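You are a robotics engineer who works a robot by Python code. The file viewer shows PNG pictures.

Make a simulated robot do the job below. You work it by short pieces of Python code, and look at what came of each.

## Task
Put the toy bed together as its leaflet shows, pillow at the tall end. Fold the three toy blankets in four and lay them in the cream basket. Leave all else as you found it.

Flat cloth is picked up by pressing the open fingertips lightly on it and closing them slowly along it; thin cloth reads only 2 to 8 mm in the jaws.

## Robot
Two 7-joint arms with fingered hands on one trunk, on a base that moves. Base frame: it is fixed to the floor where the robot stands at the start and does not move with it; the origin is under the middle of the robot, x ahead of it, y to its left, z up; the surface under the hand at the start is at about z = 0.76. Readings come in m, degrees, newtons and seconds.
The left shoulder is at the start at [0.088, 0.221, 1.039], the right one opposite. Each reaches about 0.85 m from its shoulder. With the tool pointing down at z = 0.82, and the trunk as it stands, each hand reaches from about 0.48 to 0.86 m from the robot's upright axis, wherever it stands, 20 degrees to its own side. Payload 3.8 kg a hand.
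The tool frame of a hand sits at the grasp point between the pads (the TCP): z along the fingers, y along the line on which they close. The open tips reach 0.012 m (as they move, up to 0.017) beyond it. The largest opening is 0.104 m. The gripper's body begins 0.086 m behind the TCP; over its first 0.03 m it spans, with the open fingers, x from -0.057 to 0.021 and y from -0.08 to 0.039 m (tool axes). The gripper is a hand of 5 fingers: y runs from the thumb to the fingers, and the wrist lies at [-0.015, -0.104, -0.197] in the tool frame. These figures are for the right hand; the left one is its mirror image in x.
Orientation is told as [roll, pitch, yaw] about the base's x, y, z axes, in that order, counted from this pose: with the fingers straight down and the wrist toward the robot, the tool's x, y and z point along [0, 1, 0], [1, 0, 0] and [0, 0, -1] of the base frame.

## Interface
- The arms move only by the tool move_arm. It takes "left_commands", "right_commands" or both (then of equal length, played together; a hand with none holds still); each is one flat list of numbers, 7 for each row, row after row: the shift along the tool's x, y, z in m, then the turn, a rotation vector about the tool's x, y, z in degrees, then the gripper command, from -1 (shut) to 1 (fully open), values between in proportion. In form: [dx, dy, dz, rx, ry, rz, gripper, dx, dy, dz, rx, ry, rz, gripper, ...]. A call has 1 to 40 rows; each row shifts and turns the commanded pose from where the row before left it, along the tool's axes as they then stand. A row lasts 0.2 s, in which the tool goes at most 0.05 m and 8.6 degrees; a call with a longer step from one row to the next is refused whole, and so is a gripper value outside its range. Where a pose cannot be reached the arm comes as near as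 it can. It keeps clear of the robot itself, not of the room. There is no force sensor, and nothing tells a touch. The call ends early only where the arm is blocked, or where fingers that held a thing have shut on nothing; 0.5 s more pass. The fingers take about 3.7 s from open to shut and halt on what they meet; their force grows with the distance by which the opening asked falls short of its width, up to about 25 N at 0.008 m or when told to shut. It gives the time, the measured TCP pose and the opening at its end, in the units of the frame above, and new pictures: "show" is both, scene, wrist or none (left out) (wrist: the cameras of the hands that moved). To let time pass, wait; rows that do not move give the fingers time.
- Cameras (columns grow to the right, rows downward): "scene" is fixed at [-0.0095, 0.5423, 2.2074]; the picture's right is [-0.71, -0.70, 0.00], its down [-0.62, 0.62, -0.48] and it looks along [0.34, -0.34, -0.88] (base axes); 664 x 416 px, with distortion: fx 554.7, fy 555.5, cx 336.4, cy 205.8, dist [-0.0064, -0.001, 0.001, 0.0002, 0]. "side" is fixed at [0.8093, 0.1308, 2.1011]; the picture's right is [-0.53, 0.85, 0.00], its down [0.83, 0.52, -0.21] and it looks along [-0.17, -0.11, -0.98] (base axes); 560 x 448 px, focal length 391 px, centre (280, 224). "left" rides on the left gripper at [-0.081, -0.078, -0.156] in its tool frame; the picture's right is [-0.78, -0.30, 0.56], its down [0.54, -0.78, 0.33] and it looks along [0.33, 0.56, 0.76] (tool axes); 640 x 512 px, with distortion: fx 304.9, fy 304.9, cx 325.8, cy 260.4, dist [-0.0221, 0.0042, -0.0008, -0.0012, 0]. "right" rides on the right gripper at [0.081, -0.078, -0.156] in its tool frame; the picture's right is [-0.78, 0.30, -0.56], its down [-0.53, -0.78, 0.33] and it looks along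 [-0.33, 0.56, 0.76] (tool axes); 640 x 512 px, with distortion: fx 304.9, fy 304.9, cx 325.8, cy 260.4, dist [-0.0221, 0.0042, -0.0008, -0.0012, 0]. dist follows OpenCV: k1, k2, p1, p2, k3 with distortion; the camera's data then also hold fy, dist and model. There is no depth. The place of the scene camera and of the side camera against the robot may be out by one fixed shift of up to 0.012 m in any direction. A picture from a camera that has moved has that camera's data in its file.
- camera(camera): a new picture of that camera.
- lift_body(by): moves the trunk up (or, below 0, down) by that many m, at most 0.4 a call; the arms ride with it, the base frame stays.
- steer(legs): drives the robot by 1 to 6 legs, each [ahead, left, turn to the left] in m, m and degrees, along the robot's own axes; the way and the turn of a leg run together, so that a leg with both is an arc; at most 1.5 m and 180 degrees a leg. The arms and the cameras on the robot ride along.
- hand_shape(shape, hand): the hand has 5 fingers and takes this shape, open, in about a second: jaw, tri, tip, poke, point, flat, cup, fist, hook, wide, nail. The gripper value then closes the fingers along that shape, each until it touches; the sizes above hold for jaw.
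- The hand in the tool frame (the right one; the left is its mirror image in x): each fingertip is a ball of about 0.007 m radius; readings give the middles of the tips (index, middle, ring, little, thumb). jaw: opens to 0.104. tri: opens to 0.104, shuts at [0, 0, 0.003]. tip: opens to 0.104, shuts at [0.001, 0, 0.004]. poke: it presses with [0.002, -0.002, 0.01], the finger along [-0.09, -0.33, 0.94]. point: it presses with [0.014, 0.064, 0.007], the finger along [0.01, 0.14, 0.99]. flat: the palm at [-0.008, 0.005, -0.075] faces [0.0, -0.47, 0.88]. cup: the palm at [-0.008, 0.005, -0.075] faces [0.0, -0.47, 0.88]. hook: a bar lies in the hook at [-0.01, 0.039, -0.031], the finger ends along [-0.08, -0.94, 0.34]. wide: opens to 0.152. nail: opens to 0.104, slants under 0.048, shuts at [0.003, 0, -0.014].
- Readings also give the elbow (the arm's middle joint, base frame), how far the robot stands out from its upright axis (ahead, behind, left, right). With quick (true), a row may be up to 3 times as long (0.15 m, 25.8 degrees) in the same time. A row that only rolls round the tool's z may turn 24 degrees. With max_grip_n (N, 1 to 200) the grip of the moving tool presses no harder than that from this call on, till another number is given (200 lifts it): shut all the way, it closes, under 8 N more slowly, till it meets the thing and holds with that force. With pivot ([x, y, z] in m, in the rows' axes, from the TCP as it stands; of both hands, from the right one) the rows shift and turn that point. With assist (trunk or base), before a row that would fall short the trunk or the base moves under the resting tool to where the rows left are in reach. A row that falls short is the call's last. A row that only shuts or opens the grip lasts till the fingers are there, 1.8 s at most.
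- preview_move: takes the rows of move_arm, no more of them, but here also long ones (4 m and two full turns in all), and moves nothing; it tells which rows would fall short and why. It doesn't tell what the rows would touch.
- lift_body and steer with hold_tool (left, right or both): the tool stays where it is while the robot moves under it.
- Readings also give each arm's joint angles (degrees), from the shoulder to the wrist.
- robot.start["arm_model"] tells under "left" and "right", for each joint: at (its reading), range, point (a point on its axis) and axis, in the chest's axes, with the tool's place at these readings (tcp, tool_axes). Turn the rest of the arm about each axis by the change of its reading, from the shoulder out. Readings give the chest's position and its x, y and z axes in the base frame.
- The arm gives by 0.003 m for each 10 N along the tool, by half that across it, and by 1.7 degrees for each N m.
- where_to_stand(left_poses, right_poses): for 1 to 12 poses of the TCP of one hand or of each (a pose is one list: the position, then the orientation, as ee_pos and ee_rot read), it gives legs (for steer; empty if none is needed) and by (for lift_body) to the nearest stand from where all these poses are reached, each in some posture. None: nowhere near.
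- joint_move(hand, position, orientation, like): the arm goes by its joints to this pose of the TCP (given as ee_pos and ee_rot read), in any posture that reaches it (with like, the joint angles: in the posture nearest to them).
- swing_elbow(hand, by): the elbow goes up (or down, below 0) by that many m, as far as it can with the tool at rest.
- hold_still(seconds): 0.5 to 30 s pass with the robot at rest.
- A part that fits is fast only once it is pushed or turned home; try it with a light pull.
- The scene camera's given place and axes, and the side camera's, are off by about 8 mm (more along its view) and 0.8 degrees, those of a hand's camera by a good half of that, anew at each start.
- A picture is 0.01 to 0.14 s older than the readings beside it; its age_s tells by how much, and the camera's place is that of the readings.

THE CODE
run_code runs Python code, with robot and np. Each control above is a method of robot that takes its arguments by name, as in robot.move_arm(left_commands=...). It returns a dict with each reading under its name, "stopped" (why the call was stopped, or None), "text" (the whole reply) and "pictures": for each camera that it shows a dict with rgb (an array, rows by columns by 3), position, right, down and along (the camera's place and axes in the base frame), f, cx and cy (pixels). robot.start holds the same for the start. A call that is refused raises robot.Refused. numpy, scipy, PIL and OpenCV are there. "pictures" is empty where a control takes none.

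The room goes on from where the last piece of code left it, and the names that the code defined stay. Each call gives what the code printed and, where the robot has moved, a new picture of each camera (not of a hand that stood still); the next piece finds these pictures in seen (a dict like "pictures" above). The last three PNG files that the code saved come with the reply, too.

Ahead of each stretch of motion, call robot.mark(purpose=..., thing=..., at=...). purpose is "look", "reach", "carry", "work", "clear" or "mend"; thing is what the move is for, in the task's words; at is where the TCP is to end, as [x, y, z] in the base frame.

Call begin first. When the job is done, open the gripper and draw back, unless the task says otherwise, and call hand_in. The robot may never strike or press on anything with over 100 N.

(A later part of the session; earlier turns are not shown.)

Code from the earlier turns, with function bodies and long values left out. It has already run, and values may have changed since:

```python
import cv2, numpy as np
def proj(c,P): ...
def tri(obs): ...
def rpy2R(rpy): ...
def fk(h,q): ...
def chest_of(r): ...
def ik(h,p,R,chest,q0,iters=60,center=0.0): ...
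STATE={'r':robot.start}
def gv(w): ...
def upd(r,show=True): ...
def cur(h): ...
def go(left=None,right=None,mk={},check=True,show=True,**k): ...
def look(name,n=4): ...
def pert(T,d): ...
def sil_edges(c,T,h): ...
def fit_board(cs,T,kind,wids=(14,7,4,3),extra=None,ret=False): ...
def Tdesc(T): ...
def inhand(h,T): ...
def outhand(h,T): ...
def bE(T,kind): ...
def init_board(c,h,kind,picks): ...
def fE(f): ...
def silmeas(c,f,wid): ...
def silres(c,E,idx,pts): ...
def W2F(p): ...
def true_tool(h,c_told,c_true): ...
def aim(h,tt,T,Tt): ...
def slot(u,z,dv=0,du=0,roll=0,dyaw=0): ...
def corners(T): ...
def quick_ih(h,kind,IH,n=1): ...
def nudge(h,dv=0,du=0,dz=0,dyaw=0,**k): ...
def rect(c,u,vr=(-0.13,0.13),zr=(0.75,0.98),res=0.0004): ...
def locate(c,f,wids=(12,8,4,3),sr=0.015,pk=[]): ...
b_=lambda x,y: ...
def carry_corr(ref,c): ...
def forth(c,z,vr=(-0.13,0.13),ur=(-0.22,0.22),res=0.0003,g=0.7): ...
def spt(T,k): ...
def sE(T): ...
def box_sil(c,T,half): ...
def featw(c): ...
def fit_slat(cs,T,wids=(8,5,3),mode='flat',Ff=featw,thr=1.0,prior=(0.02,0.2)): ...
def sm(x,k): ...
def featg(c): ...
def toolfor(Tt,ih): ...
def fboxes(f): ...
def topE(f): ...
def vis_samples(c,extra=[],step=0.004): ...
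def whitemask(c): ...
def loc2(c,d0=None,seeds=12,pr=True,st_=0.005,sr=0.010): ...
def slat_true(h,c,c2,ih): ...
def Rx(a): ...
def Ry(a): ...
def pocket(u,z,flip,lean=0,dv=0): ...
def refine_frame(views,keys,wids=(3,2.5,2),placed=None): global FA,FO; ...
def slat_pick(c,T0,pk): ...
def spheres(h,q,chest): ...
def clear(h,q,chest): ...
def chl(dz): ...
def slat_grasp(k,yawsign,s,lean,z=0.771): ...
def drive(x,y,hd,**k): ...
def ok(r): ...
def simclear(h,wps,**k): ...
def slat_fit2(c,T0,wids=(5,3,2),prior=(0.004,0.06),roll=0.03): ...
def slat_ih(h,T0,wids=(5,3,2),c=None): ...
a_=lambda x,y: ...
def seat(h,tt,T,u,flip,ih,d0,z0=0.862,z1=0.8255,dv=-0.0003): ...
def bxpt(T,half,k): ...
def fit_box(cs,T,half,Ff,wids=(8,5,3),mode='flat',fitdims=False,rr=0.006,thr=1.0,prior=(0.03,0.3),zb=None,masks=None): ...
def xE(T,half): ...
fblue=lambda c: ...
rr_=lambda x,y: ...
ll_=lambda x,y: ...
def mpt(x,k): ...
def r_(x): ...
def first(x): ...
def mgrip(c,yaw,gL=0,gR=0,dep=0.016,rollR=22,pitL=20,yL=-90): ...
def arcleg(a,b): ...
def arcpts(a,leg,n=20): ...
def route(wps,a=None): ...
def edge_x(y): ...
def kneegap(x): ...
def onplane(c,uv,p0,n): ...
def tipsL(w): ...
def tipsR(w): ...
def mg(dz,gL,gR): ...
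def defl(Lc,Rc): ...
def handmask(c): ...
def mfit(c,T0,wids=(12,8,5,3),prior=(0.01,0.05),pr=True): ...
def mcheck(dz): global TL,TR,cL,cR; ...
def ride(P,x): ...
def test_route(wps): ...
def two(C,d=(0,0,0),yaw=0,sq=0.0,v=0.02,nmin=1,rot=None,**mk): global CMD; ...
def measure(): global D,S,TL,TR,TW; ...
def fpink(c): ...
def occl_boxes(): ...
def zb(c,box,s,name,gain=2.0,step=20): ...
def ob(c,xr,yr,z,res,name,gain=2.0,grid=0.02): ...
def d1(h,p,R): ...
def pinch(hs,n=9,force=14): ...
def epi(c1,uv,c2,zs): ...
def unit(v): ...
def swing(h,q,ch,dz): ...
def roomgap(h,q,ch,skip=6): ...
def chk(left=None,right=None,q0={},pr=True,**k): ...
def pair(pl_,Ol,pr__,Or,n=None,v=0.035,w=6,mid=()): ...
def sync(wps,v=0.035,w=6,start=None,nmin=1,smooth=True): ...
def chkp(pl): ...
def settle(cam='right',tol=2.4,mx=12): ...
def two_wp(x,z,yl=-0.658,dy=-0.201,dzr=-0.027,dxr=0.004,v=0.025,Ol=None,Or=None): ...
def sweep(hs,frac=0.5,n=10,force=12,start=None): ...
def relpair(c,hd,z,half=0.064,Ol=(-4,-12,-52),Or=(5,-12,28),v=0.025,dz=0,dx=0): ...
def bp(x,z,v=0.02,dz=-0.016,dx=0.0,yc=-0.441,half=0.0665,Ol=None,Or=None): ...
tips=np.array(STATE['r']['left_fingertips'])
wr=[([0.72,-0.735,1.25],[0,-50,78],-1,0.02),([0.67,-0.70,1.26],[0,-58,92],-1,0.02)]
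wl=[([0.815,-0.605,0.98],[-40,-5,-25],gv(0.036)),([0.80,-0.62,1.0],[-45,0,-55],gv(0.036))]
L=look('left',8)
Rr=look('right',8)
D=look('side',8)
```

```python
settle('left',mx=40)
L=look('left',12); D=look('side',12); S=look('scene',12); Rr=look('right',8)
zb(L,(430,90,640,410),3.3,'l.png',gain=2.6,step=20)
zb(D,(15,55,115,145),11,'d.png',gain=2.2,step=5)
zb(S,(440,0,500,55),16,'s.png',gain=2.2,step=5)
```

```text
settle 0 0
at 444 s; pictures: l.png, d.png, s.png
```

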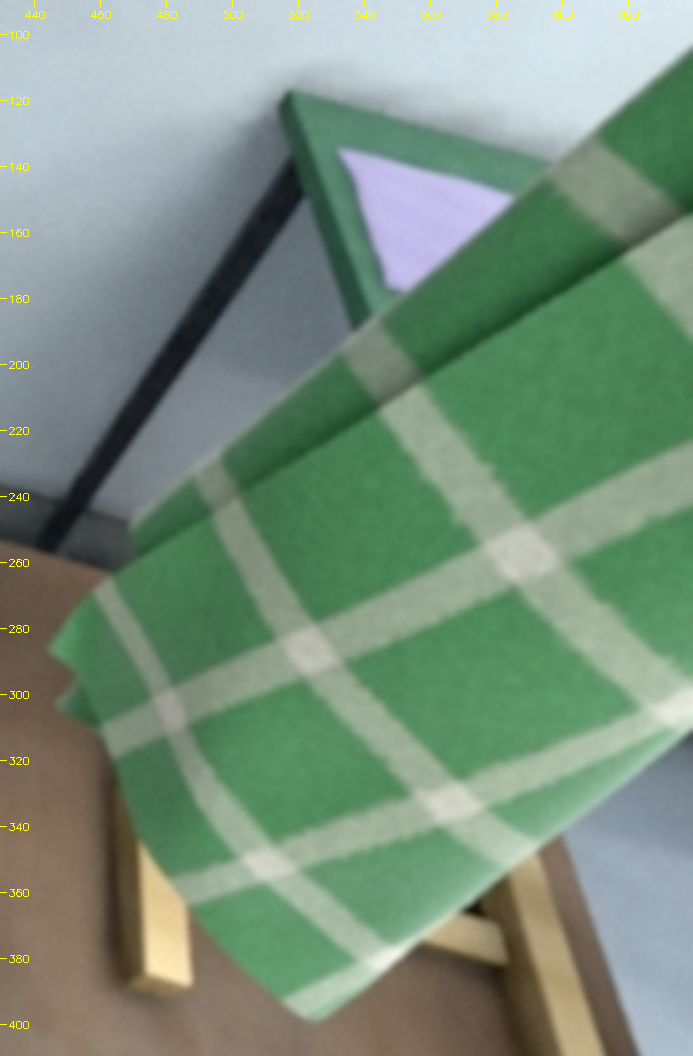

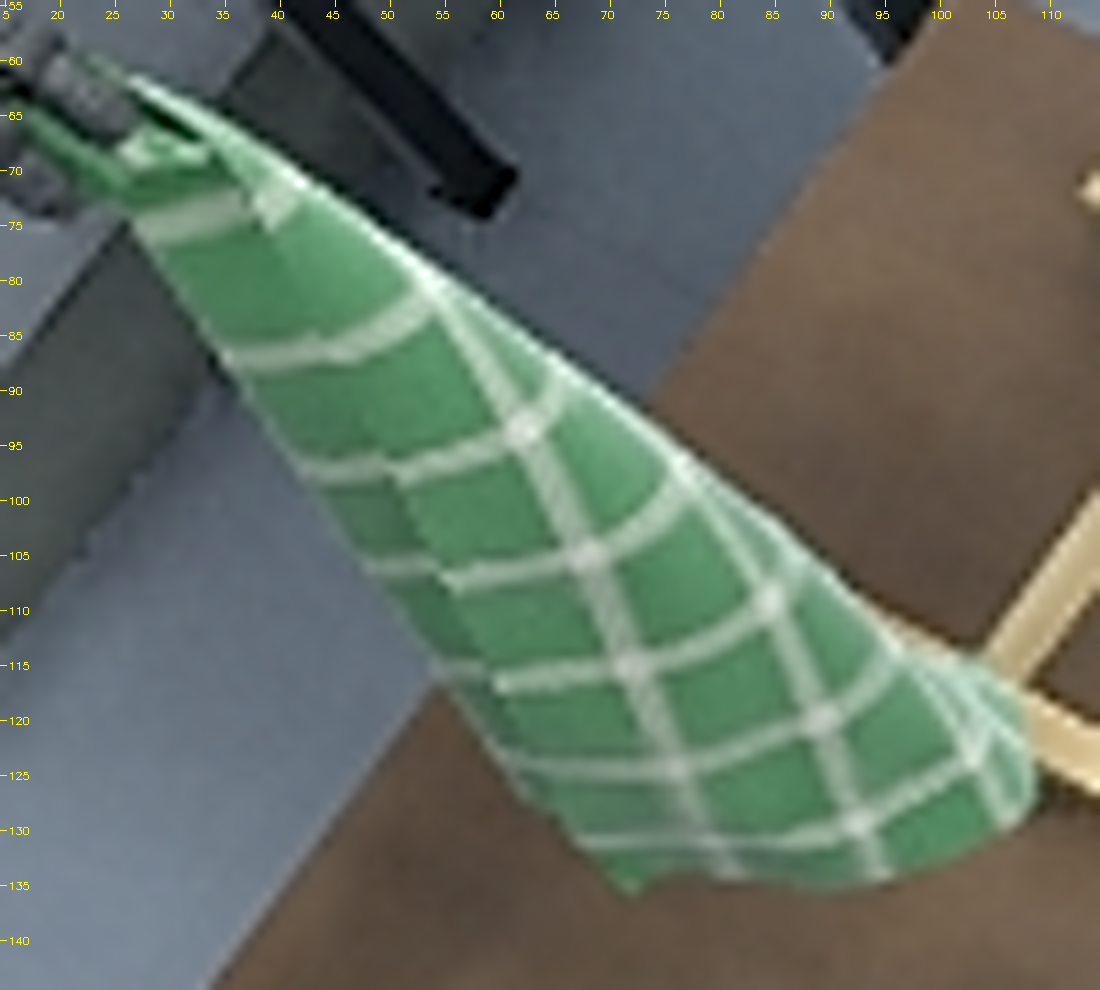

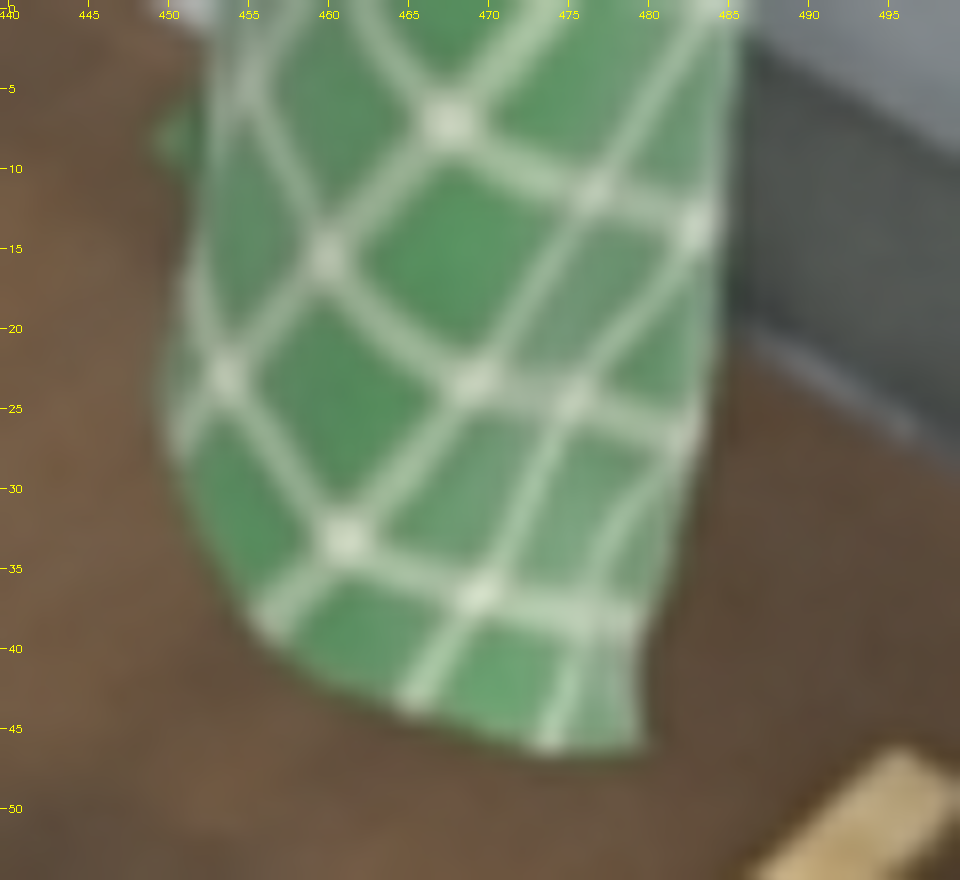

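```python
pr_=cur('right')[0]
G={}
for n_,a,b in [('K4',(444.5,287),(72,136.5)),('K2',(469,250),(63,128)),('e8',(461,266.5),(67,131)),('e7',(497,243),(62.5,124)),('e6',(550,208),(59.5,117)),('s7',(494,229),(60,122.5)),('s6',(540,191),(54,115)),('s5',(604,139),(48,106)),('x81',(482,305),(79,131)),('x71',(524,287),(76,124.3)),('x61',(588,257),(72,115)),('x82',(510,351),(93,129.5)),('x72',(567,333),(89,120)),('b1',(462,314),(81,133.5)),('b2',(485,360),(94.5,134.5))]:
    p,e=tri([(L,a),(D,b)]); G[n_]=p; print(n_,p.round(4),e,np.linalg.norm(p-pr_).round(3),proj(S,p).round(1))
for a,b in[('e8','e7'),('e7','e6'),('x81','x71'),('x71','x61'),('x81','x82'),('x71','x72'),('e7','x71'),('K4','e8'),('K2','s7'),('s7','s6'),('x82','b2')]: print(a,b,np.linalg.norm(G[a]-G[b]).round(4))
```

```text
K4 [ 0.7187 -0.6885  0.9744] [[-0.0, -0.5], [0.1, 0.0]] 0.29 [[447.7   7.7]]
K2 [ 0.7137 -0.7073  1.0038] [[-0.3, -0.8], [0.3, 0.0]] 0.26 [[454.5  -2. ]]
e8 [ 0.7138 -0.6998  0.9916] [[-0.3, -1.0], [0.3, 0.0]] 0.272 [[452.2   2.3]]
e7 [ 0.706  -0.6979  1.0269] [[-0.9, -2.4], [0.7, 0.0]] 0.236 [[456.   -5.3]]
e6 [ 0.6985 -0.6891  1.0677] [[-0.0, -0.1], [0.0, -0.0]] 0.195 [[458.7 -13.8]]
s7 [ 0.7073 -0.7085  1.0278] [[0.1, 0.3], [-0.1, 0.0]] 0.235 [[457.9  -7.5]]
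s6 [ 0.7016 -0.7064  1.0671] [[-0.5, -0.9], [0.2, -0.0]] 0.196 [[461.5 -16.9]]
s5 [ 0.693  -0.7075  1.1044] [[-1.0, -1.3], [0.3, -0.0]] 0.157 [[466.6 -26.2]]
x81 [ 0.6939 -0.6733  0.9858] [[0.0, -0.6], [0.2, 0.1]] 0.276 [[451.4  11.2]]
x71 [ 0.6854 -0.6692  1.0209] [[-0.0, -0.5], [0.1, 0.0]] 0.241 [[454.9   4.2]]
x61 [ 0.6729 -0.6699  1.0578] [[-0.2, -0.7], [0.2, 0.0]] 0.204 [[460.7  -3.7]]
x82 [ 0.6651 -0.6511  0.9712] [[-0.2, 0.5], [-0.1, -0.1]] 0.293 [[453.2  23.2]]
x72 [ 0.6522 -0.6524  1.0107] [[0.1, -0.5], [0.1, 0.1]] 0.254 [[459.3  15.2]]
b1 [ 0.694  -0.6837  0.9555] [[0.2, -1.4], [0.4, 0.2]] 0.306 [[451.7  17.2]]
b2 [ 0.6738 -0.6485  0.9531] [[0.1, -0.1], [0.0, 0.0]] 0.311 [[449.4  26.7]]
e8 e7 0.0362
e7 e6 0.0424
x81 x71 0.0364
x71 x61 0.0389
x81 x82 0.0391
x71 x72 0.0386
e7 x71 0.0358
K4 e8 0.0212
K2 s7 0.0249
s7 s6 0.0397
x82 b2 0.0202
at 444 s; pictures: none, as the robot has not moved
```

```python
K=np.array([0.7065,-0.6855,0.977])
for Og in([-48,0,-85],[-55,0,-80],[-50,-10,-85],[-45,0,-95]):
    R=rpy2R(Og); P=K-R[:,2]*0.003; pre=P-R[:,2]*0.045+[0,0.005,-0.008]
    print(Og,end=' '); chk(left=[(pre,Og,gv(0.032)),(P,Og,gv(0.032))])
```

```text
[-48, 0, -85] 6 rows; gaps L,R,between, -err [ 0.109  0.188  0.15  -0.   ] {'left': ([98.0, 15.0, -58.0, 50.0, 122.0, -95.0, -12.0], [0.61, -0.36, 1.02])}
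[-55, 0, -80] 6 rows; gaps L,R,between, -err [ 0.092  0.188  0.166 -0.   ] {'left': ([94.0, 17.0, -55.0, 52.0, 123.0, -93.0, -5.0], [0.61, -0.35, 1.0])}
[-50, -10, -85] 7 rows; gaps L,R,between, -err [ 0.083  0.188  0.181 -0.   ] {'left': ([92.0, 16.0, -51.0, 53.0, 123.0, -92.0, -16.0], [0.61, -0.35, 0.99])}
[-45, 0, -95] 8 rows; gaps L,R,between, -err [ 0.104  0.188  0.144 -0.007] {'left': ([102.0, 6.0, -58.0, 34.0, 119.0, -105.0, -24.0], [0.6, -0.41, 1.04])}
at 444 s; pictures: none, as the robot has not moved
```

```python
Og=[-52,0,-83]; R=rpy2R(Og); P=K-R[:,2]*0.003; pre=P-R[:,2]*0.05+[0.003,0.005,-0.014]
robot.mark(purpose='reach',thing='green toy blanket (second corner)',at=P.tolist())
Lp=L
r=go(left=[(pre,Og,gv(0.032),0.03)])
settle('left',mx=30)
L=look('left',8)
zb(L,(280,140,560,420),4,'l.png',gain=2.6,step=20)
for n_ in('K4','K2','e8','x81','b1'): print(n_,proj(L,G[n_]).round(1))
```

```text
5 rows: ['every row is in reach']
t 446.5 stopped: None base [0.1781, -0.5281, -15.4] chest [0.2237, -0.5385, 1.0522]
  left [0.7489, -0.6734, 0.995] [-51.8, 0.3, -83.0] w 0.0324 q [110.3, -2.7, -59.9, 5.0, 121.5, -108.2, -27.3] elb [0.586, -0.4499, 1.08]
  right [0.67, -0.6989, 1.2604] [0.0, -58.0, 92.0] w 0.0 q [103.5, 21.0, -32.1, 60.2, 141.4, -83.8, -44.9] elb [0.4469, -0.9231, 1.057]
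   ["left joints allow a turn about the tool's z of: [0.0, 0.0]"]
settle 3 0
K4 [[358.  301.5]]
K2 [[372.  256.6]]
e8 [[368.4 275.3]]
x81 [[400.9 310.7]]
b1 [[379.8 318.3]]
at 447 s; pictures: scene, left, side, l.png
```

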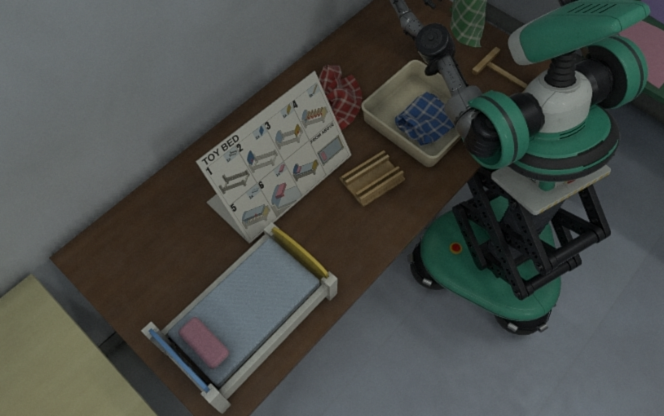

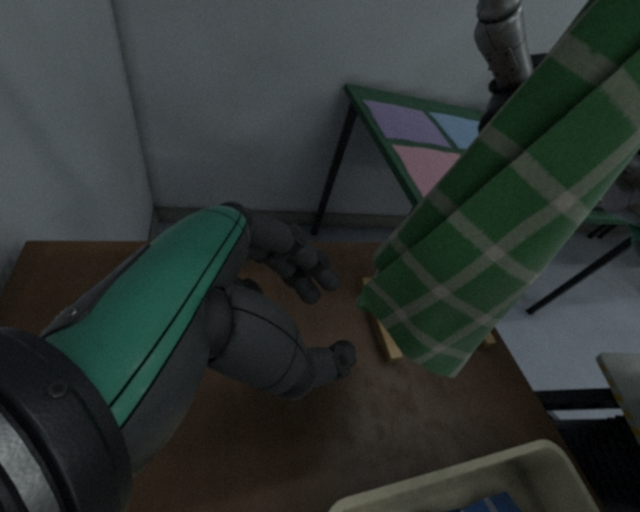

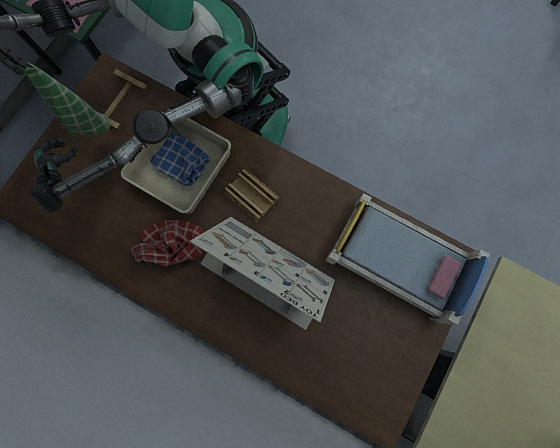

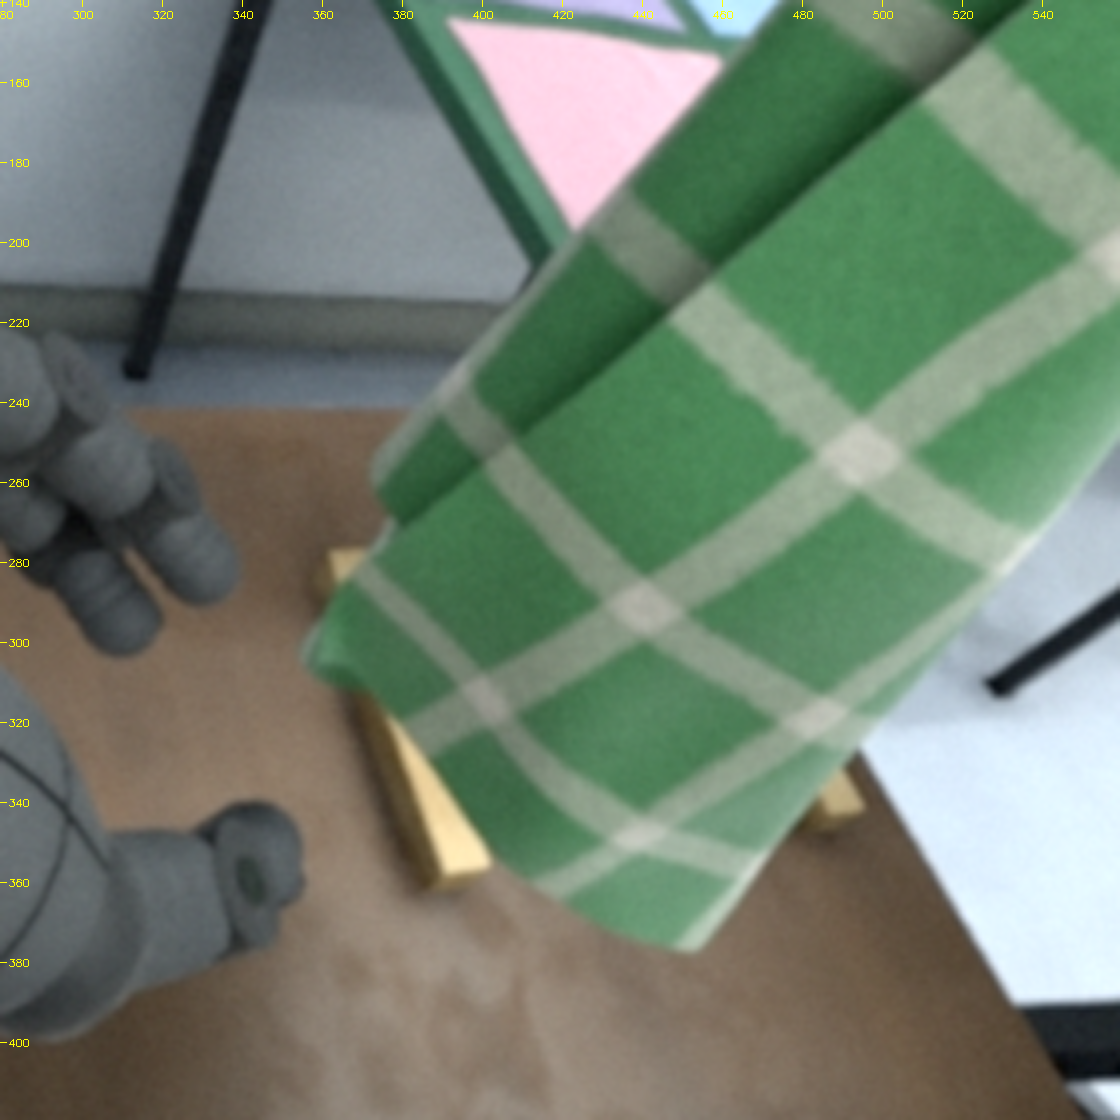

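```python
D=look('side',12)
H={}
for n_,a,b,d_ in [('K4',(444.5,287),(356,303),(72,136.5)),('K2',(469,250),(372,258),(63,128)),('e8',(461,266.5),(369.5,282),(67,131)),('e7',(497,243),(403.5,253),(62.5,124)),('s7',(494,229),(391,235),(60,122.5)),('x81',(482,305),(401,315.5),(79,131)),('x71',(524,287),(441,291),(76,124.3)),('x82',(510,351),(439,349),(93,129.5)),('b1',(462,314),(383,326),(81,133.5))]:
    p,e=tri([(Lp,a),(L,b)]); H[n_]=p; print(n_,p.round(4),e,tri([(L,b),(D,d_)])[0].round(4),((p-cur('left')[0])@cur('left')[1]).round(3))
zb(D,(30,95,115,175),11,'d.png',gain=2.2,step=5)
```

```text
K4 [ 0.7189 -0.6887  0.9728] [[-1.1, 0.3], [1.0, -0.6]] [ 0.7189 -0.6897  0.9719] [-0.002  0.012  0.039]
K2 [ 0.7136 -0.7065  1.0035] [[-0.4, 0.1], [0.3, -0.3]] [ 0.7141 -0.7067  1.0041] [-0.031  0.028  0.025]
e8 [ 0.7192 -0.6882  1.001 ] [[-1.4, 0.4], [1.2, -0.8]] [ 0.7148 -0.6957  0.9938] [-0.024  0.011  0.021]
e7 [ 0.7105 -0.6867  1.0332] [[-1.0, 0.5], [0.9, -0.7]] [ 0.7071 -0.6933  1.0298] [-0.055  0.008  0.008]
s7 [ 0.7089 -0.7069  1.028 ] [[-1.8, 0.8], [1.5, -1.3]] [ 0.7067 -0.7109  1.0235] [-0.053  0.028  0.014]
x81 [ 0.6983 -0.6671  0.9916] [[-1.2, 0.3], [1.1, -0.7]] [ 0.6947 -0.671   0.9867] [-0.028 -0.012  0.041]
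x71 [ 0.6884 -0.665   1.0242] [[-0.5, 0.2], [0.4, -0.4]] [ 0.6858 -0.6675  1.0218] [-0.059 -0.016  0.028]
x82 [ 0.671  -0.6457  0.9799] [[0.0, -0.0], [-0.0, 0.0]] [ 0.6657 -0.6483  0.974 ] [-0.034 -0.037  0.068]
b1 [ 0.7024 -0.6697  0.9712] [[-0.5, 0.1], [0.5, -0.3]] [ 0.6961 -0.6761  0.9634] [-0.009 -0.009  0.051]
at 447 s; pictures: d.png
```

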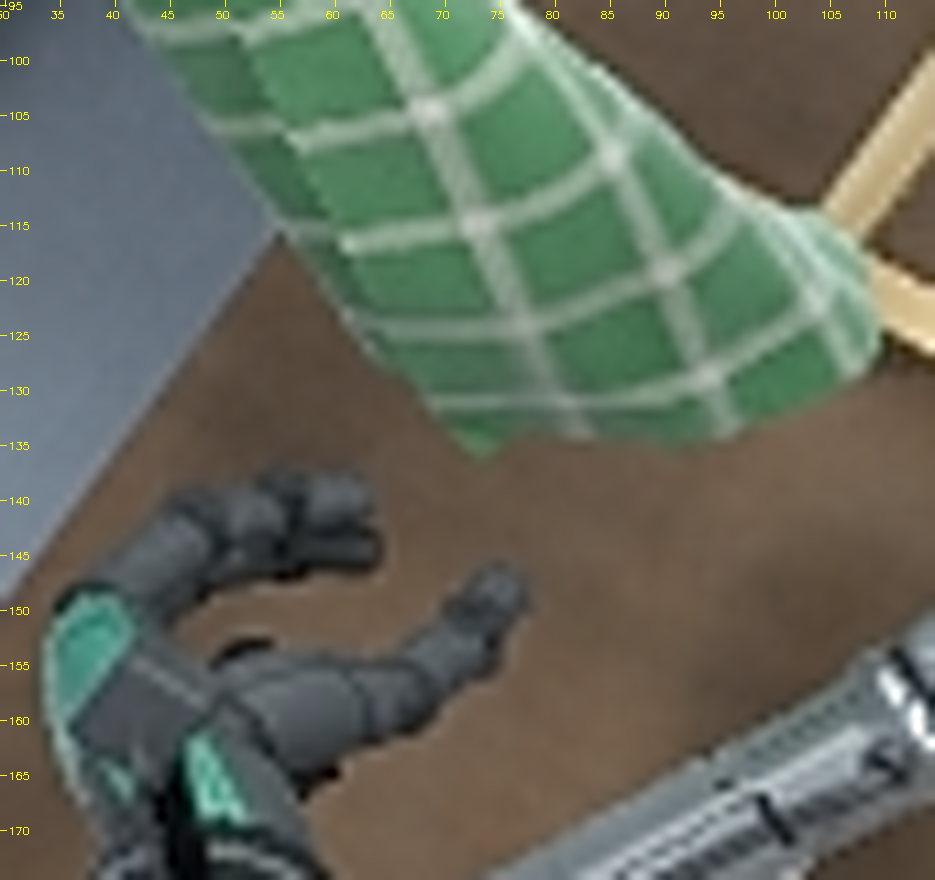

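```python
p0,Rl=cur('left'); P=p0+Rl@[-0.0115,0.001,0.0375]; print(P)
wl=[(p0+Rl@[-0.007,0.001,0.022],Og,gv(0.032),0.015),(P,Og,gv(0.032),0.012)]
chk(left=wl)
r=go(left=wl,show=False)
L=look('left',3); zb(L,(280,220,480,400),5,'l0.png',gain=2.6,step=20)
r=pinch('left',n=4,force=12); d1('left',P,rpy2R(Og))
L=look('left',4); zb(L,(280,220,480,400),5,'l.png',gain=2.6,step=20)
D=look('side',6); zb(D,(30,95,115,175),11,'d.png',gain=2.2,step=5)
```

```text
[ 0.71270418 -0.67877712  0.980842  ]
4 rows; gaps L,R,between, -err [ 0.104  0.188  0.17  -0.02 ] {'left': ([109.0, -5.0, -58.0, 4.0, 120.0, -109.0, -28.0], [0.58, -0.46, 1.07])}
4 rows: ['left hand would fall short: row 2, 3, 4 (row 2: joint 4 at its end (1 is at the shoulder); short by 0.016 m and 0.0 degrees; another posture of the arm reaches the last pose; with assist the robot looks for a place from which the rows are in reach)']
Traceback (most recent call last):
  File "code200", line 4, in <module>
    r=go(left=wl,show=False)
  File "code11", line 65, in go
    if check and not prev(pl): raise RuntimeError('not in reach')
                               ^^^^^^^^^^^^^^^^^^^^^^^^^^^^^^^^^^
RuntimeError: not in reach
at 447 s; pictures: scene, side
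```

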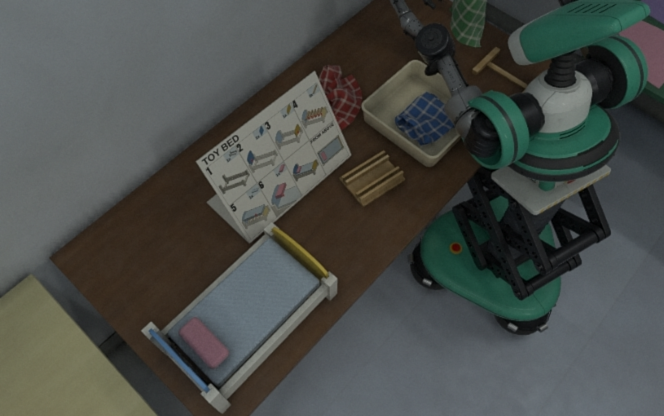

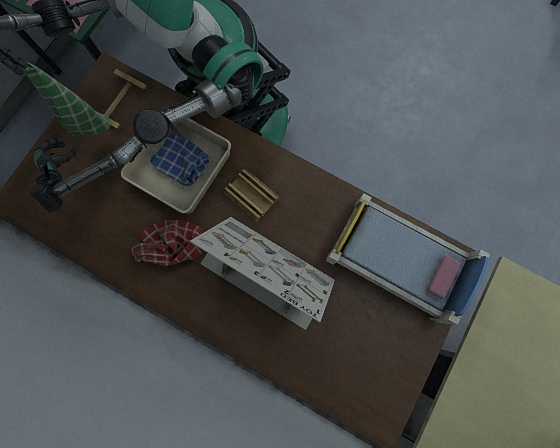

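```python
ch=chest_of(STATE['r']); q0=np.array(STATE['r']['left_joint angles']); Rg=rpy2R(Og)
Pm=p0+Rl@[-0.003,0.001,0.012]
for qs in([100,15,-58,45,122,-96,-12],):
    q1,e1,ea,pts=ik('left',Pm,Rg,ch,np.array(qs,float),100,0.05); print(q1.round(1),e1,ea)
    for t in np.linspace(0,1,6):
        f=fk('left',q0+(q1-q0)*t); pw=ch[1]@f[0]+ch[0]; print(t,((pw-p0)@Rl).round(4))
```

```text
[ 102.     8.9  -57.5   32.1  122.4 -101.   -16.1] 3.363421517002178e-08 7.922225657942115e-06
0.0 [-0.0008 -0.0001 -0.0002]
0.2 [0.0004 0.0016 0.0008]
0.4 [0.0008 0.0026 0.0025]
0.6000000000000001 [0.0003 0.0028 0.0049]
0.8 [-0.001   0.0023  0.008 ]
1.0 [-0.003  0.001  0.012]
at 447 s; pictures: none, as the robot has not moved
```

```python
r=upd(robot.joint_move(hand='left',position=Pm.tolist(),orientation=[float(a) for a in Og],like=q1.tolist()))
wl=[(P,Og,gv(0.032),0.012)]
chk(left=wl)
r=go(left=wl,show=False)
L=look('left',3); zb(L,(280,220,480,400),5,'l0.png',gain=2.6,step=20)
D=look('side',6); zb(D,(30,95,115,175),11,'d.png',gain=2.2,step=5)
```

```text
t 448.5 stopped: None base [0.1782, -0.5282, -15.4] chest [0.2227, -0.539, 1.0542]
  left [0.7373, -0.6754, 0.9908] [-52.1, 0.1, -83.0] w 0.0324 q [102.0, 9.2, -58.5, 32.3, 123.4, -100.7, -16.2] elb [0.6059, -0.392, 1.041]
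  right [0.6699, -0.6995, 1.2605] [-0.1, -58.1, 92.1] w 0.0 q [103.2, 21.1, -32.2, 60.3, 141.4, -83.8, -45.1] elb [0.4459, -0.9231, 1.0578]
4 rows; gaps L,R,between, -err [ 0.104  0.189  0.164 -0.   ] {'left': ([96.0, 15.0, -55.0, 48.0, 122.0, -96.0, -10.0], [0.61, -0.36, 1.01])}
4 rows: ['every row is in reach']
at 450 s; pictures: scene, left, side, l0.png, d.png
```

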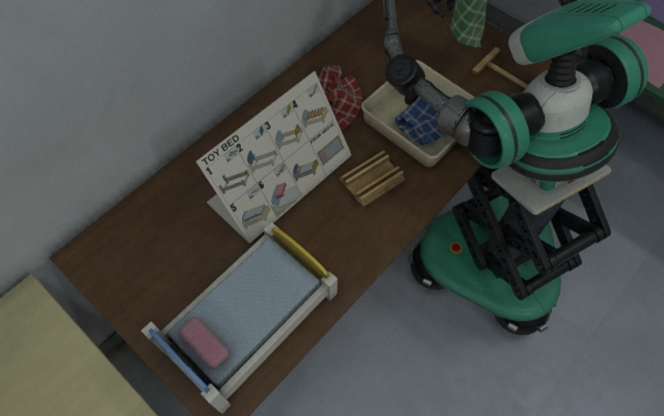

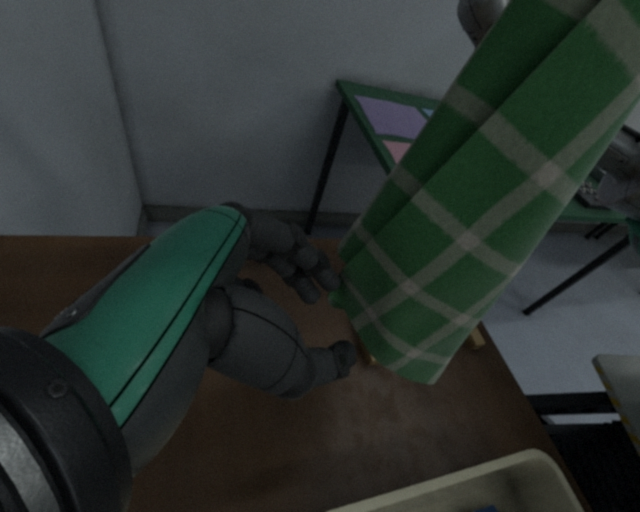

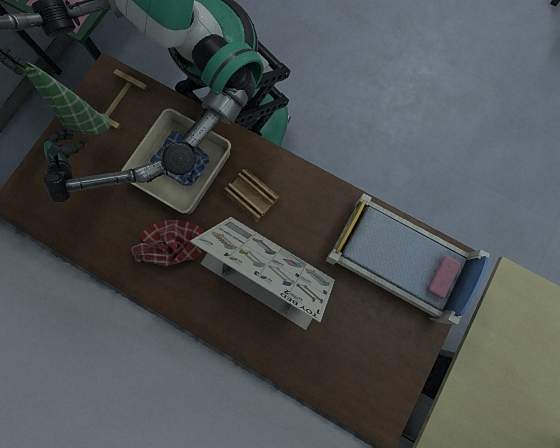

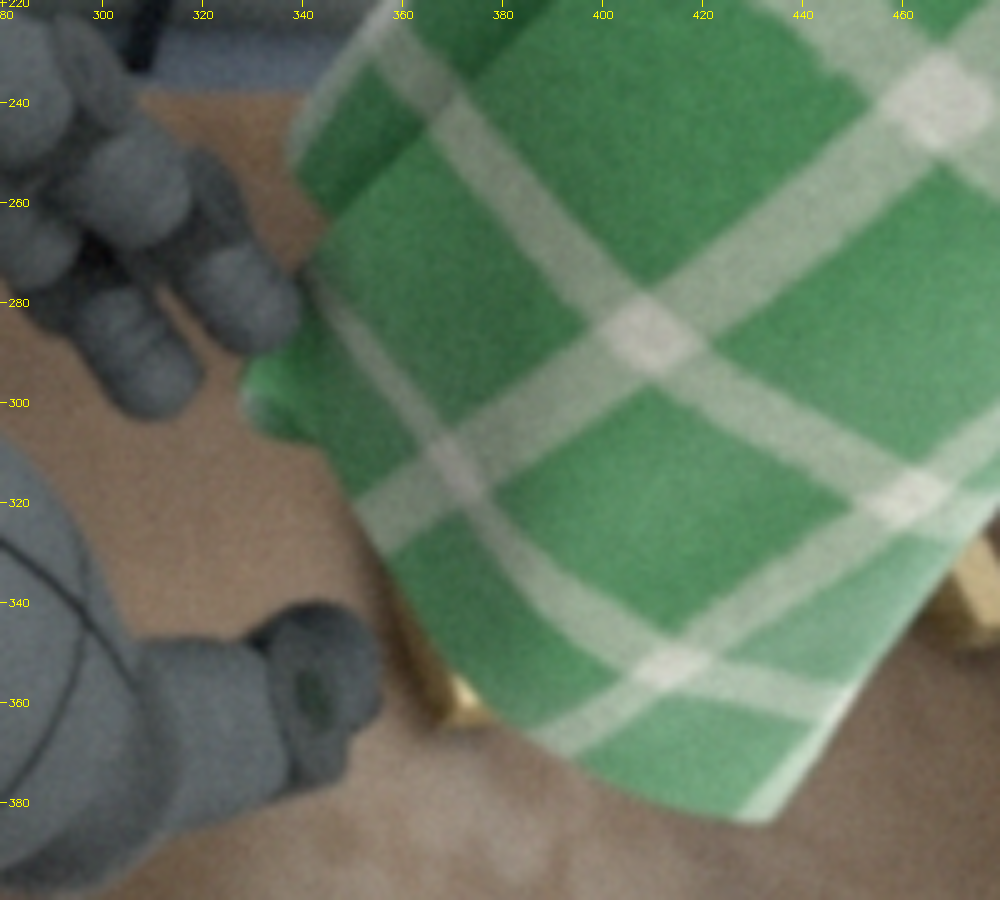

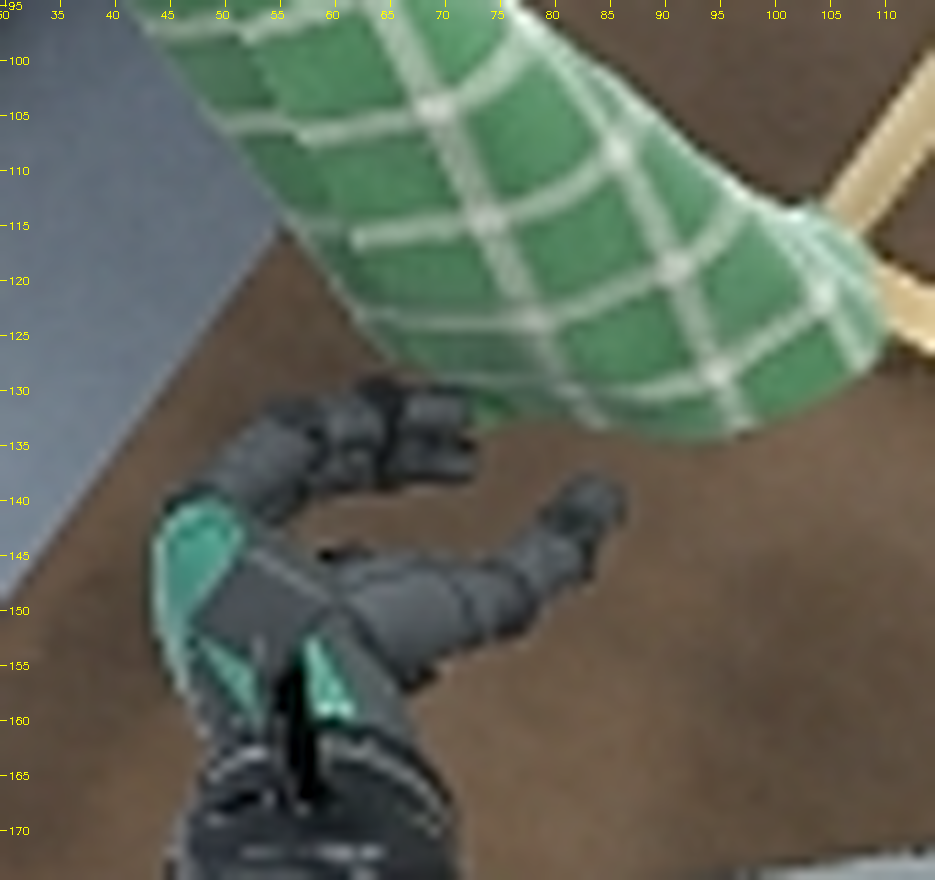

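```python
settle('left'); L2=look('left',8); D2=look('side',10)
pc,Rc=cur('left')
for n_ in('K4','K2','e8','x81','b1','x71'): print(n_,proj(L2,H[n_]).round(1),proj(L2,G[n_]).round(1))
for n_,a,b in[('K4',(328,297),(73.5,134)),('x81',(370,314),(80.5,130.3)),('x71',(409,286),(78,123.7)),('x82',(413,353),(94.7,128.5)),('b1',(353,325),(83.3,133.3)),('e7',(368,243),(63,123.3)),('K2',(337,250),(65,127))]:
    p,e=tri([(L2,a),(D2,b)]); print(n_,p.round(4),e,((p-pc)@Rc).round(3))
tips=np.array(STATE['r']['left_fingertips']); print(tips)
for i in(0,1,4): p=pc+Rc@tips[i]; print(i,p.round(4),proj(L2,p).round(1),proj(D2,p).round(1))
zb(L2,(280,220,420,380),6,'l0.png',gain=2.6,step=10)
zb(D2,(50,110,100,150),20,'d.png',gain=2.2,step=5)
```

```text
settle 0 0
Traceback (most recent call last):
  File "code203", line 3, in <module>
    for n_ in('K4','K2','e8','x81','b1','x71'): print(n_,proj(L2,H[n_]).round(1),proj(L2,G[n_]).round(1))
                                                         ~~~~^^^^^^^^^^
  File "code2", line 13, in proj
    q=(P-c['position'])@Rc(c).T
                        ~~^^^
TypeError: 'numpy.ndarray' object is not callable
at 450 s; pictures: none, as the robot has not moved
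```

```python
Rt=Rc
def Rc(c): return np.array([c['right'],c['down'],c['along']])
import types,builtins
used=set()
def names(co):
    s=set(co.co_names)
    for k in co.co_consts:
        if isinstance(k,types.CodeType): s|=names(k)
    return s
for k,v in list(globals().items()):
    if isinstance(v,types.FunctionType) and v.__globals__ is globals(): used|={n for n in names(v.__code__) if n in globals()}
print(sorted(used))
for n_ in('K4','K2','e8','x81','b1','x71'): print(n_,proj(L2,H[n_]).round(1),proj(L2,G[n_]).round(1))
for n_,a,b in[('K4',(328,297),(73.5,134)),('x81',(370,314),(80.5,130.3)),('x71',(409,286),(78,123.7)),('x82',(413,353),(94.7,128.5)),('b1',(353,325),(83.3,133.3)),('e7',(368,243),(63,123.3)),('K2',(337,250),(65,127))]:
    p,e=tri([(L2,a),(D2,b)]); print(n_,p.round(4),e,((p-pc)@Rt).round(3))
tips=np.array(STATE['r']['left_fingertips']); print(tips)
for i in(0,1,4): p=pc+Rt@tips[i]; print(i,p.round(4),proj(L2,p).round(1),proj(D2,p).round(1))
zb(L2,(280,220,420,380),6,'l0.png',gain=2.6,step=10)
zb(D2,(50,110,100,150),20,'d.png',gain=2.2,step=5)
```

```text
['AM', 'BH', 'BK', 'BT', 'BW', 'C0', 'CMD', 'CORR', 'D', 'DC', 'D_of', 'Dd', 'F2W', 'FA', 'FO', 'FP', 'GRIP', 'HL', 'HR', 'Image', 'K_of', 'LT', 'MH', 'MV1', 'Mc', 'Mp', 'OPL', 'OPR', 'OlB', 'OrB', 'PU', 'R0', 'R2rpy', 'Rc', 'Rot', 'Rx', 'Ry', 'Rz', 'S', 'S0', 'SL', 'SLAT', 'SR', 'STATE', 'STk', 'SW', 'Slerp', 'Ss', 'T', 'TE', 'TL', 'TR', 'TW', 'Tdesc', 'W2F', 'Z', 'ZT', '_fb', 'adj', 'aim', 'arcleg', 'arcpts', 'asR', 'b0', 'bm', 'boxE', 'box_sil', 'bpt', 'bxpt', 'cL', 'cR', 'c_', 'cams', 'chest_of', 'clear', 'cm', 'copy', 'cur', 'cv2', 'defl', 'dense', 'ease', 'edge_x', 'edgepts', 'fE', 'fblue', 'fboxes', 'feat', 'fit_board', 'fit_box', 'fix', 'fk', 'gam', 'gaussian_filter', 'go', 'ihL', 'ihR', 'ik',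 'inhand', 'keys', 'kneegap', 'known', 'least_squares', 'linres', 'loc2', 'look', 'map_coordinates', 'mcheck', 'mfit', 'mgrip', 'minimize', 'mpt', 'names', 'np', 'obs', 'occl_boxes', 'ok', 'onz', 'ortho', 'outhand', 'overlay', 'pert', 'pkM', 'pkS', 'plan', 'pocket', 'prev', 'proj', 'r_', 'ray', 'relpair', 'ride', 'robot', 'roomgap', 'route', 'rows_of', 'rpy2R', 'run', 'same', 'sil_edges', 'silmeas', 'silres', 'sl_', 'slat_fit2', 'slat_ih', 'slat_true', 'snap', 'spheres', 'spt', 'sr_', 'tipsL', 'tipsR', 'tipw', 'topE', 'tri', 'true_tool', 'types', 'upd', 'vis_samples', 'whitemask', 'x', 'xE', 'ym', 'zoom']
K4 [[316.5 299.3]] [[317.4 298.3]]
K2 [[331.7 248.5]] [[331.4 247.2]]
e8 [[327.5 274.5]] [[328.2 268.6]]
x81 [[363.6 313. ]] [[364.1 308.6]]
b1 [[345.4 325.6]] [[345.2 317.6]]
x71 [[404.1 284.5]] [[403.5 281.4]]
K4 [ 0.7097 -0.692   0.9712] [[0.2, -0.7], [0.1, 0.1]] [0.004 0.012 0.009]
x81 [ 0.69   -0.6709  0.985 ] [[0.4, -1.5], [0.2, 0.3]] [-0.017 -0.011  0.014]
x71 [ 0.6804 -0.6685  1.0174] [[-0.0, 0.2], [-0.0, -0.0]] [-0.048 -0.015  0.002]
x82 [ 0.6597 -0.6487  0.9701] [[0.2, -0.5], [0.1, 0.1]] [-0.022 -0.037  0.045]
b1 [ 0.6902 -0.6771  0.9578] [[0.3, -0.8], [0.1, 0.2]] [ 0.004 -0.005  0.031]
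e7 [ 0.704  -0.6928  1.0299] [[-1.4, -6.9], [1.4, 0.6]] [-0.046  0.012 -0.022]
K2 [ 0.7079 -0.7093  0.9985] [[0.1, 0.5], [-0.1, -0.1]] [-0.02   0.029 -0.004]
[[-0.0077  0.0227  0.0039]
 [ 0.009   0.023   0.0038]
 [ 0.0247 -0.0067 -0.0561]
 [ 0.0374 -0.0081 -0.0621]
 [-0.0007 -0.0237  0.003 ]]
0 [ 0.7081 -0.7029  0.9838] [[332.4 272.1]] [[ 69.  130.2]]
1 [ 0.7184 -0.7019  0.9707] [[313.3 284.6]] [[ 69.4 134.8]]
4 [ 0.7073 -0.6562  0.9788] [[346.8 340.5]] [[ 82.  138.2]]
at 450 s; pictures: l0.png, d.png
```

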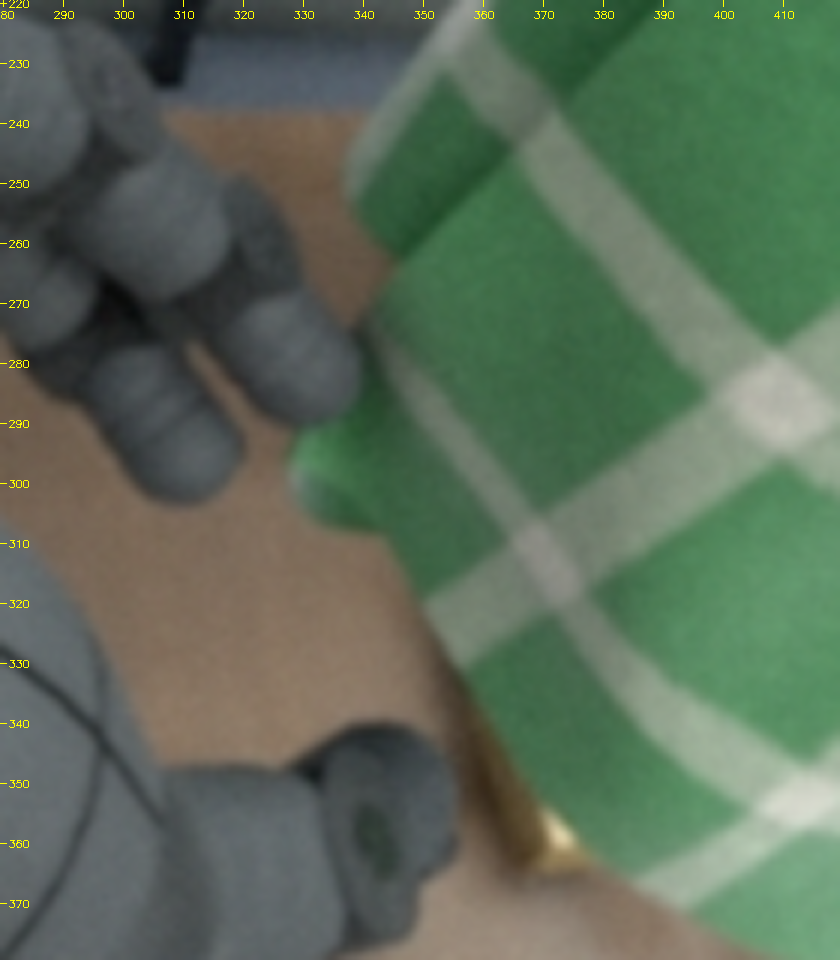

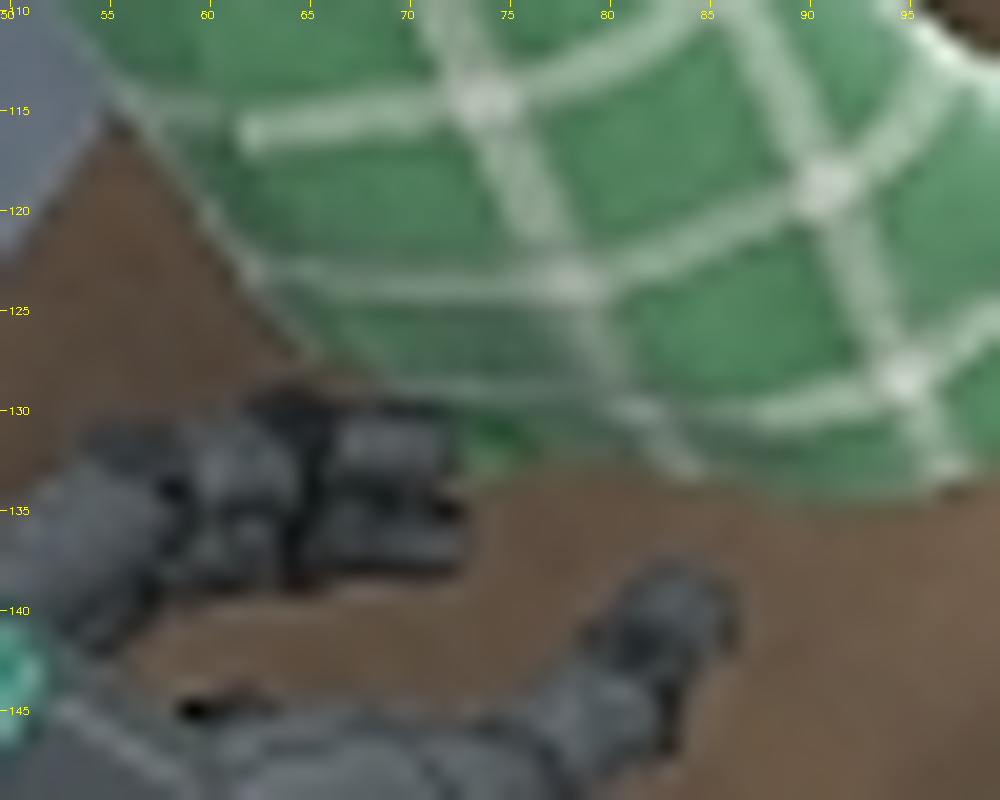

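```python
Ob=[-48,0,-80]
Pb=pc+Rt@[0.002,0.004,-0.021]; Pc=pc+Rt@[0.002,0.009,-0.013]; Pd=pc+Rt@[0.001,0.009,0.001]
wl=[(Pb,Ob,gv(0.036),0.012),(Pc,Ob,gv(0.036),0.008),(Pd,Og,gv(0.036),0.008)]
chk(left=wl[:1]); chk(left=wl[:2]); chk(left=wl)
robot.mark(purpose='mend',thing='green toy blanket (second corner)',at=Pd.tolist())
r=go(left=wl[:1],show=False); settle('left',mx=30)
L=look('left',6); zb(L,(280,220,420,380),6,'l0.png',gain=2.6,step=10)
print(STATE['r']['left_joint angles'])
for n_ in('K4','K2','e8','x81','b1','x71'): print(n_,proj(L,H[n_]).round(1))
```

```text
3 rows; gaps L,R,between, -err [ 0.105  0.188  0.157 -0.   ] {'left': ([99.0, 14.0, -56.0, 46.0, 119.0, -95.0, -10.0], [0.61, -0.36, 1.03])}
4 rows; gaps L,R,between, -err [ 0.105  0.188  0.152 -0.   ] {'left': ([98.0, 15.0, -56.0, 48.0, 119.0, -93.0, -9.0], [0.61, -0.36, 1.02])}
6 rows; gaps L,R,between, -err [ 0.105  0.188  0.154 -0.   ] {'left': ([96.0, 13.0, -55.0, 46.0, 121.0, -96.0, -10.0], [0.61, -0.37, 1.01])}
3 rows: ['every row is in reach']
settle 0 15
[99.5, 14.8, -57.6, 46.2, 120.7, -94.0, -10.6]
K4 [[340.9 309.7]]
K2 [[354.8 262.7]]
e8 [[350.7 288.1]]
x81 [[385.  324.4]]
b1 [[368.2 335. ]]
x71 [[422.8 299.9]]
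at 451 s; pictures: scene, left, side, l0.png
```

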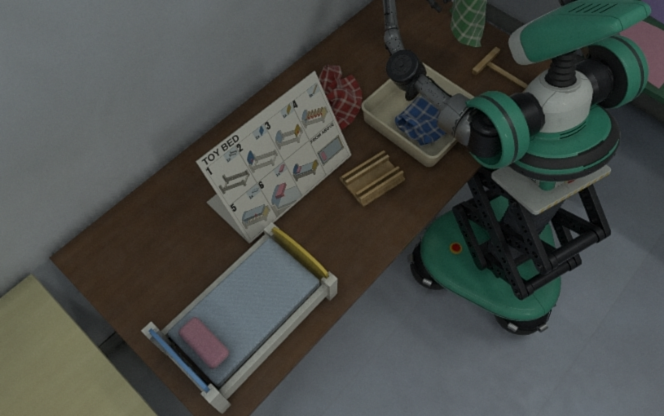

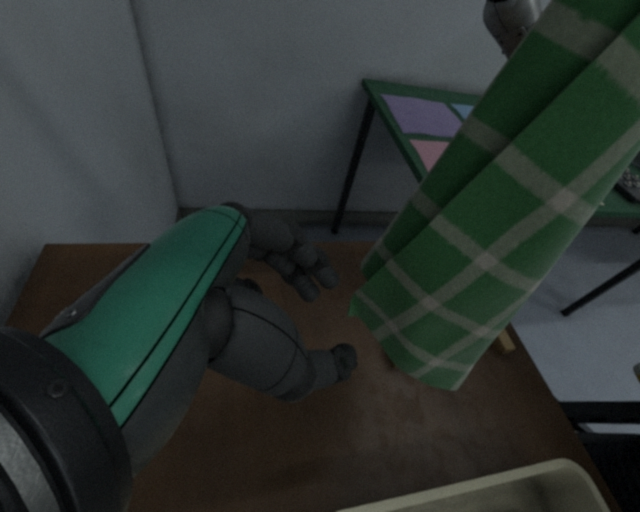

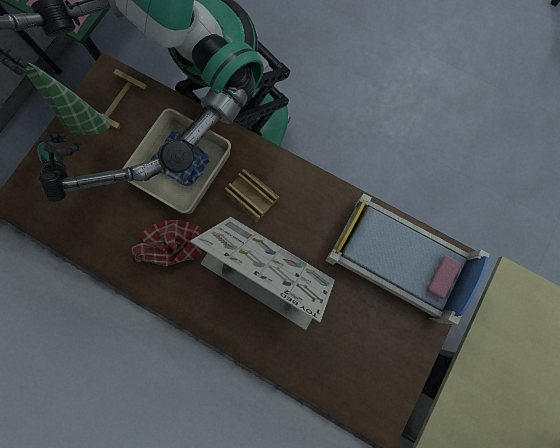

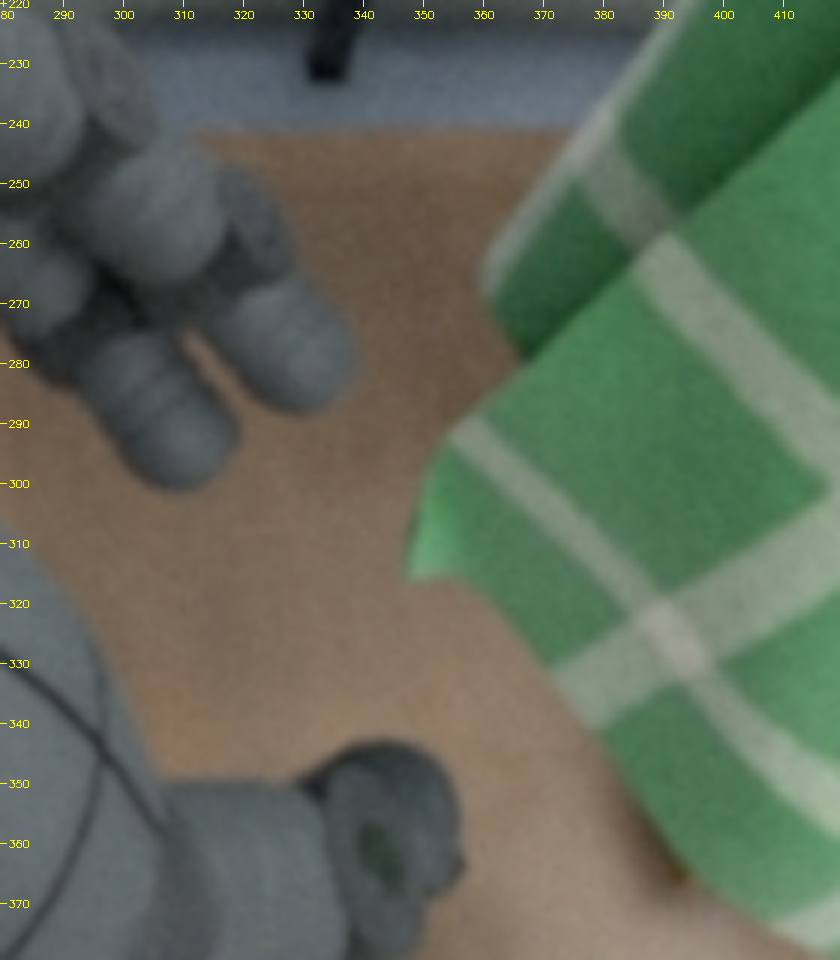

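```python
D2=look('side',20); zb(D2,(50,110,100,155),20,'d.png',gain=2.2,step=5)
pc,Rt=cur('left'); tips=np.array(STATE['r']['left_fingertips'])
for i in(0,1,4): p=pc+Rt@tips[i]; print(i,tips[i],proj(L,p).round(1),proj(D2,p).round(1))
```

```text
0 [-0.0078  0.0249  0.0037] [[331.  269.5]] [[ 61.9 133. ]]
1 [0.0093 0.0245 0.0045] [[312.7 283.4]] [[ 62.7 138. ]]
4 [-0.0003 -0.0256  0.0029] [[346.8 344. ]] [[ 76.5 141.2]]
at 451 s; pictures: d.png
```

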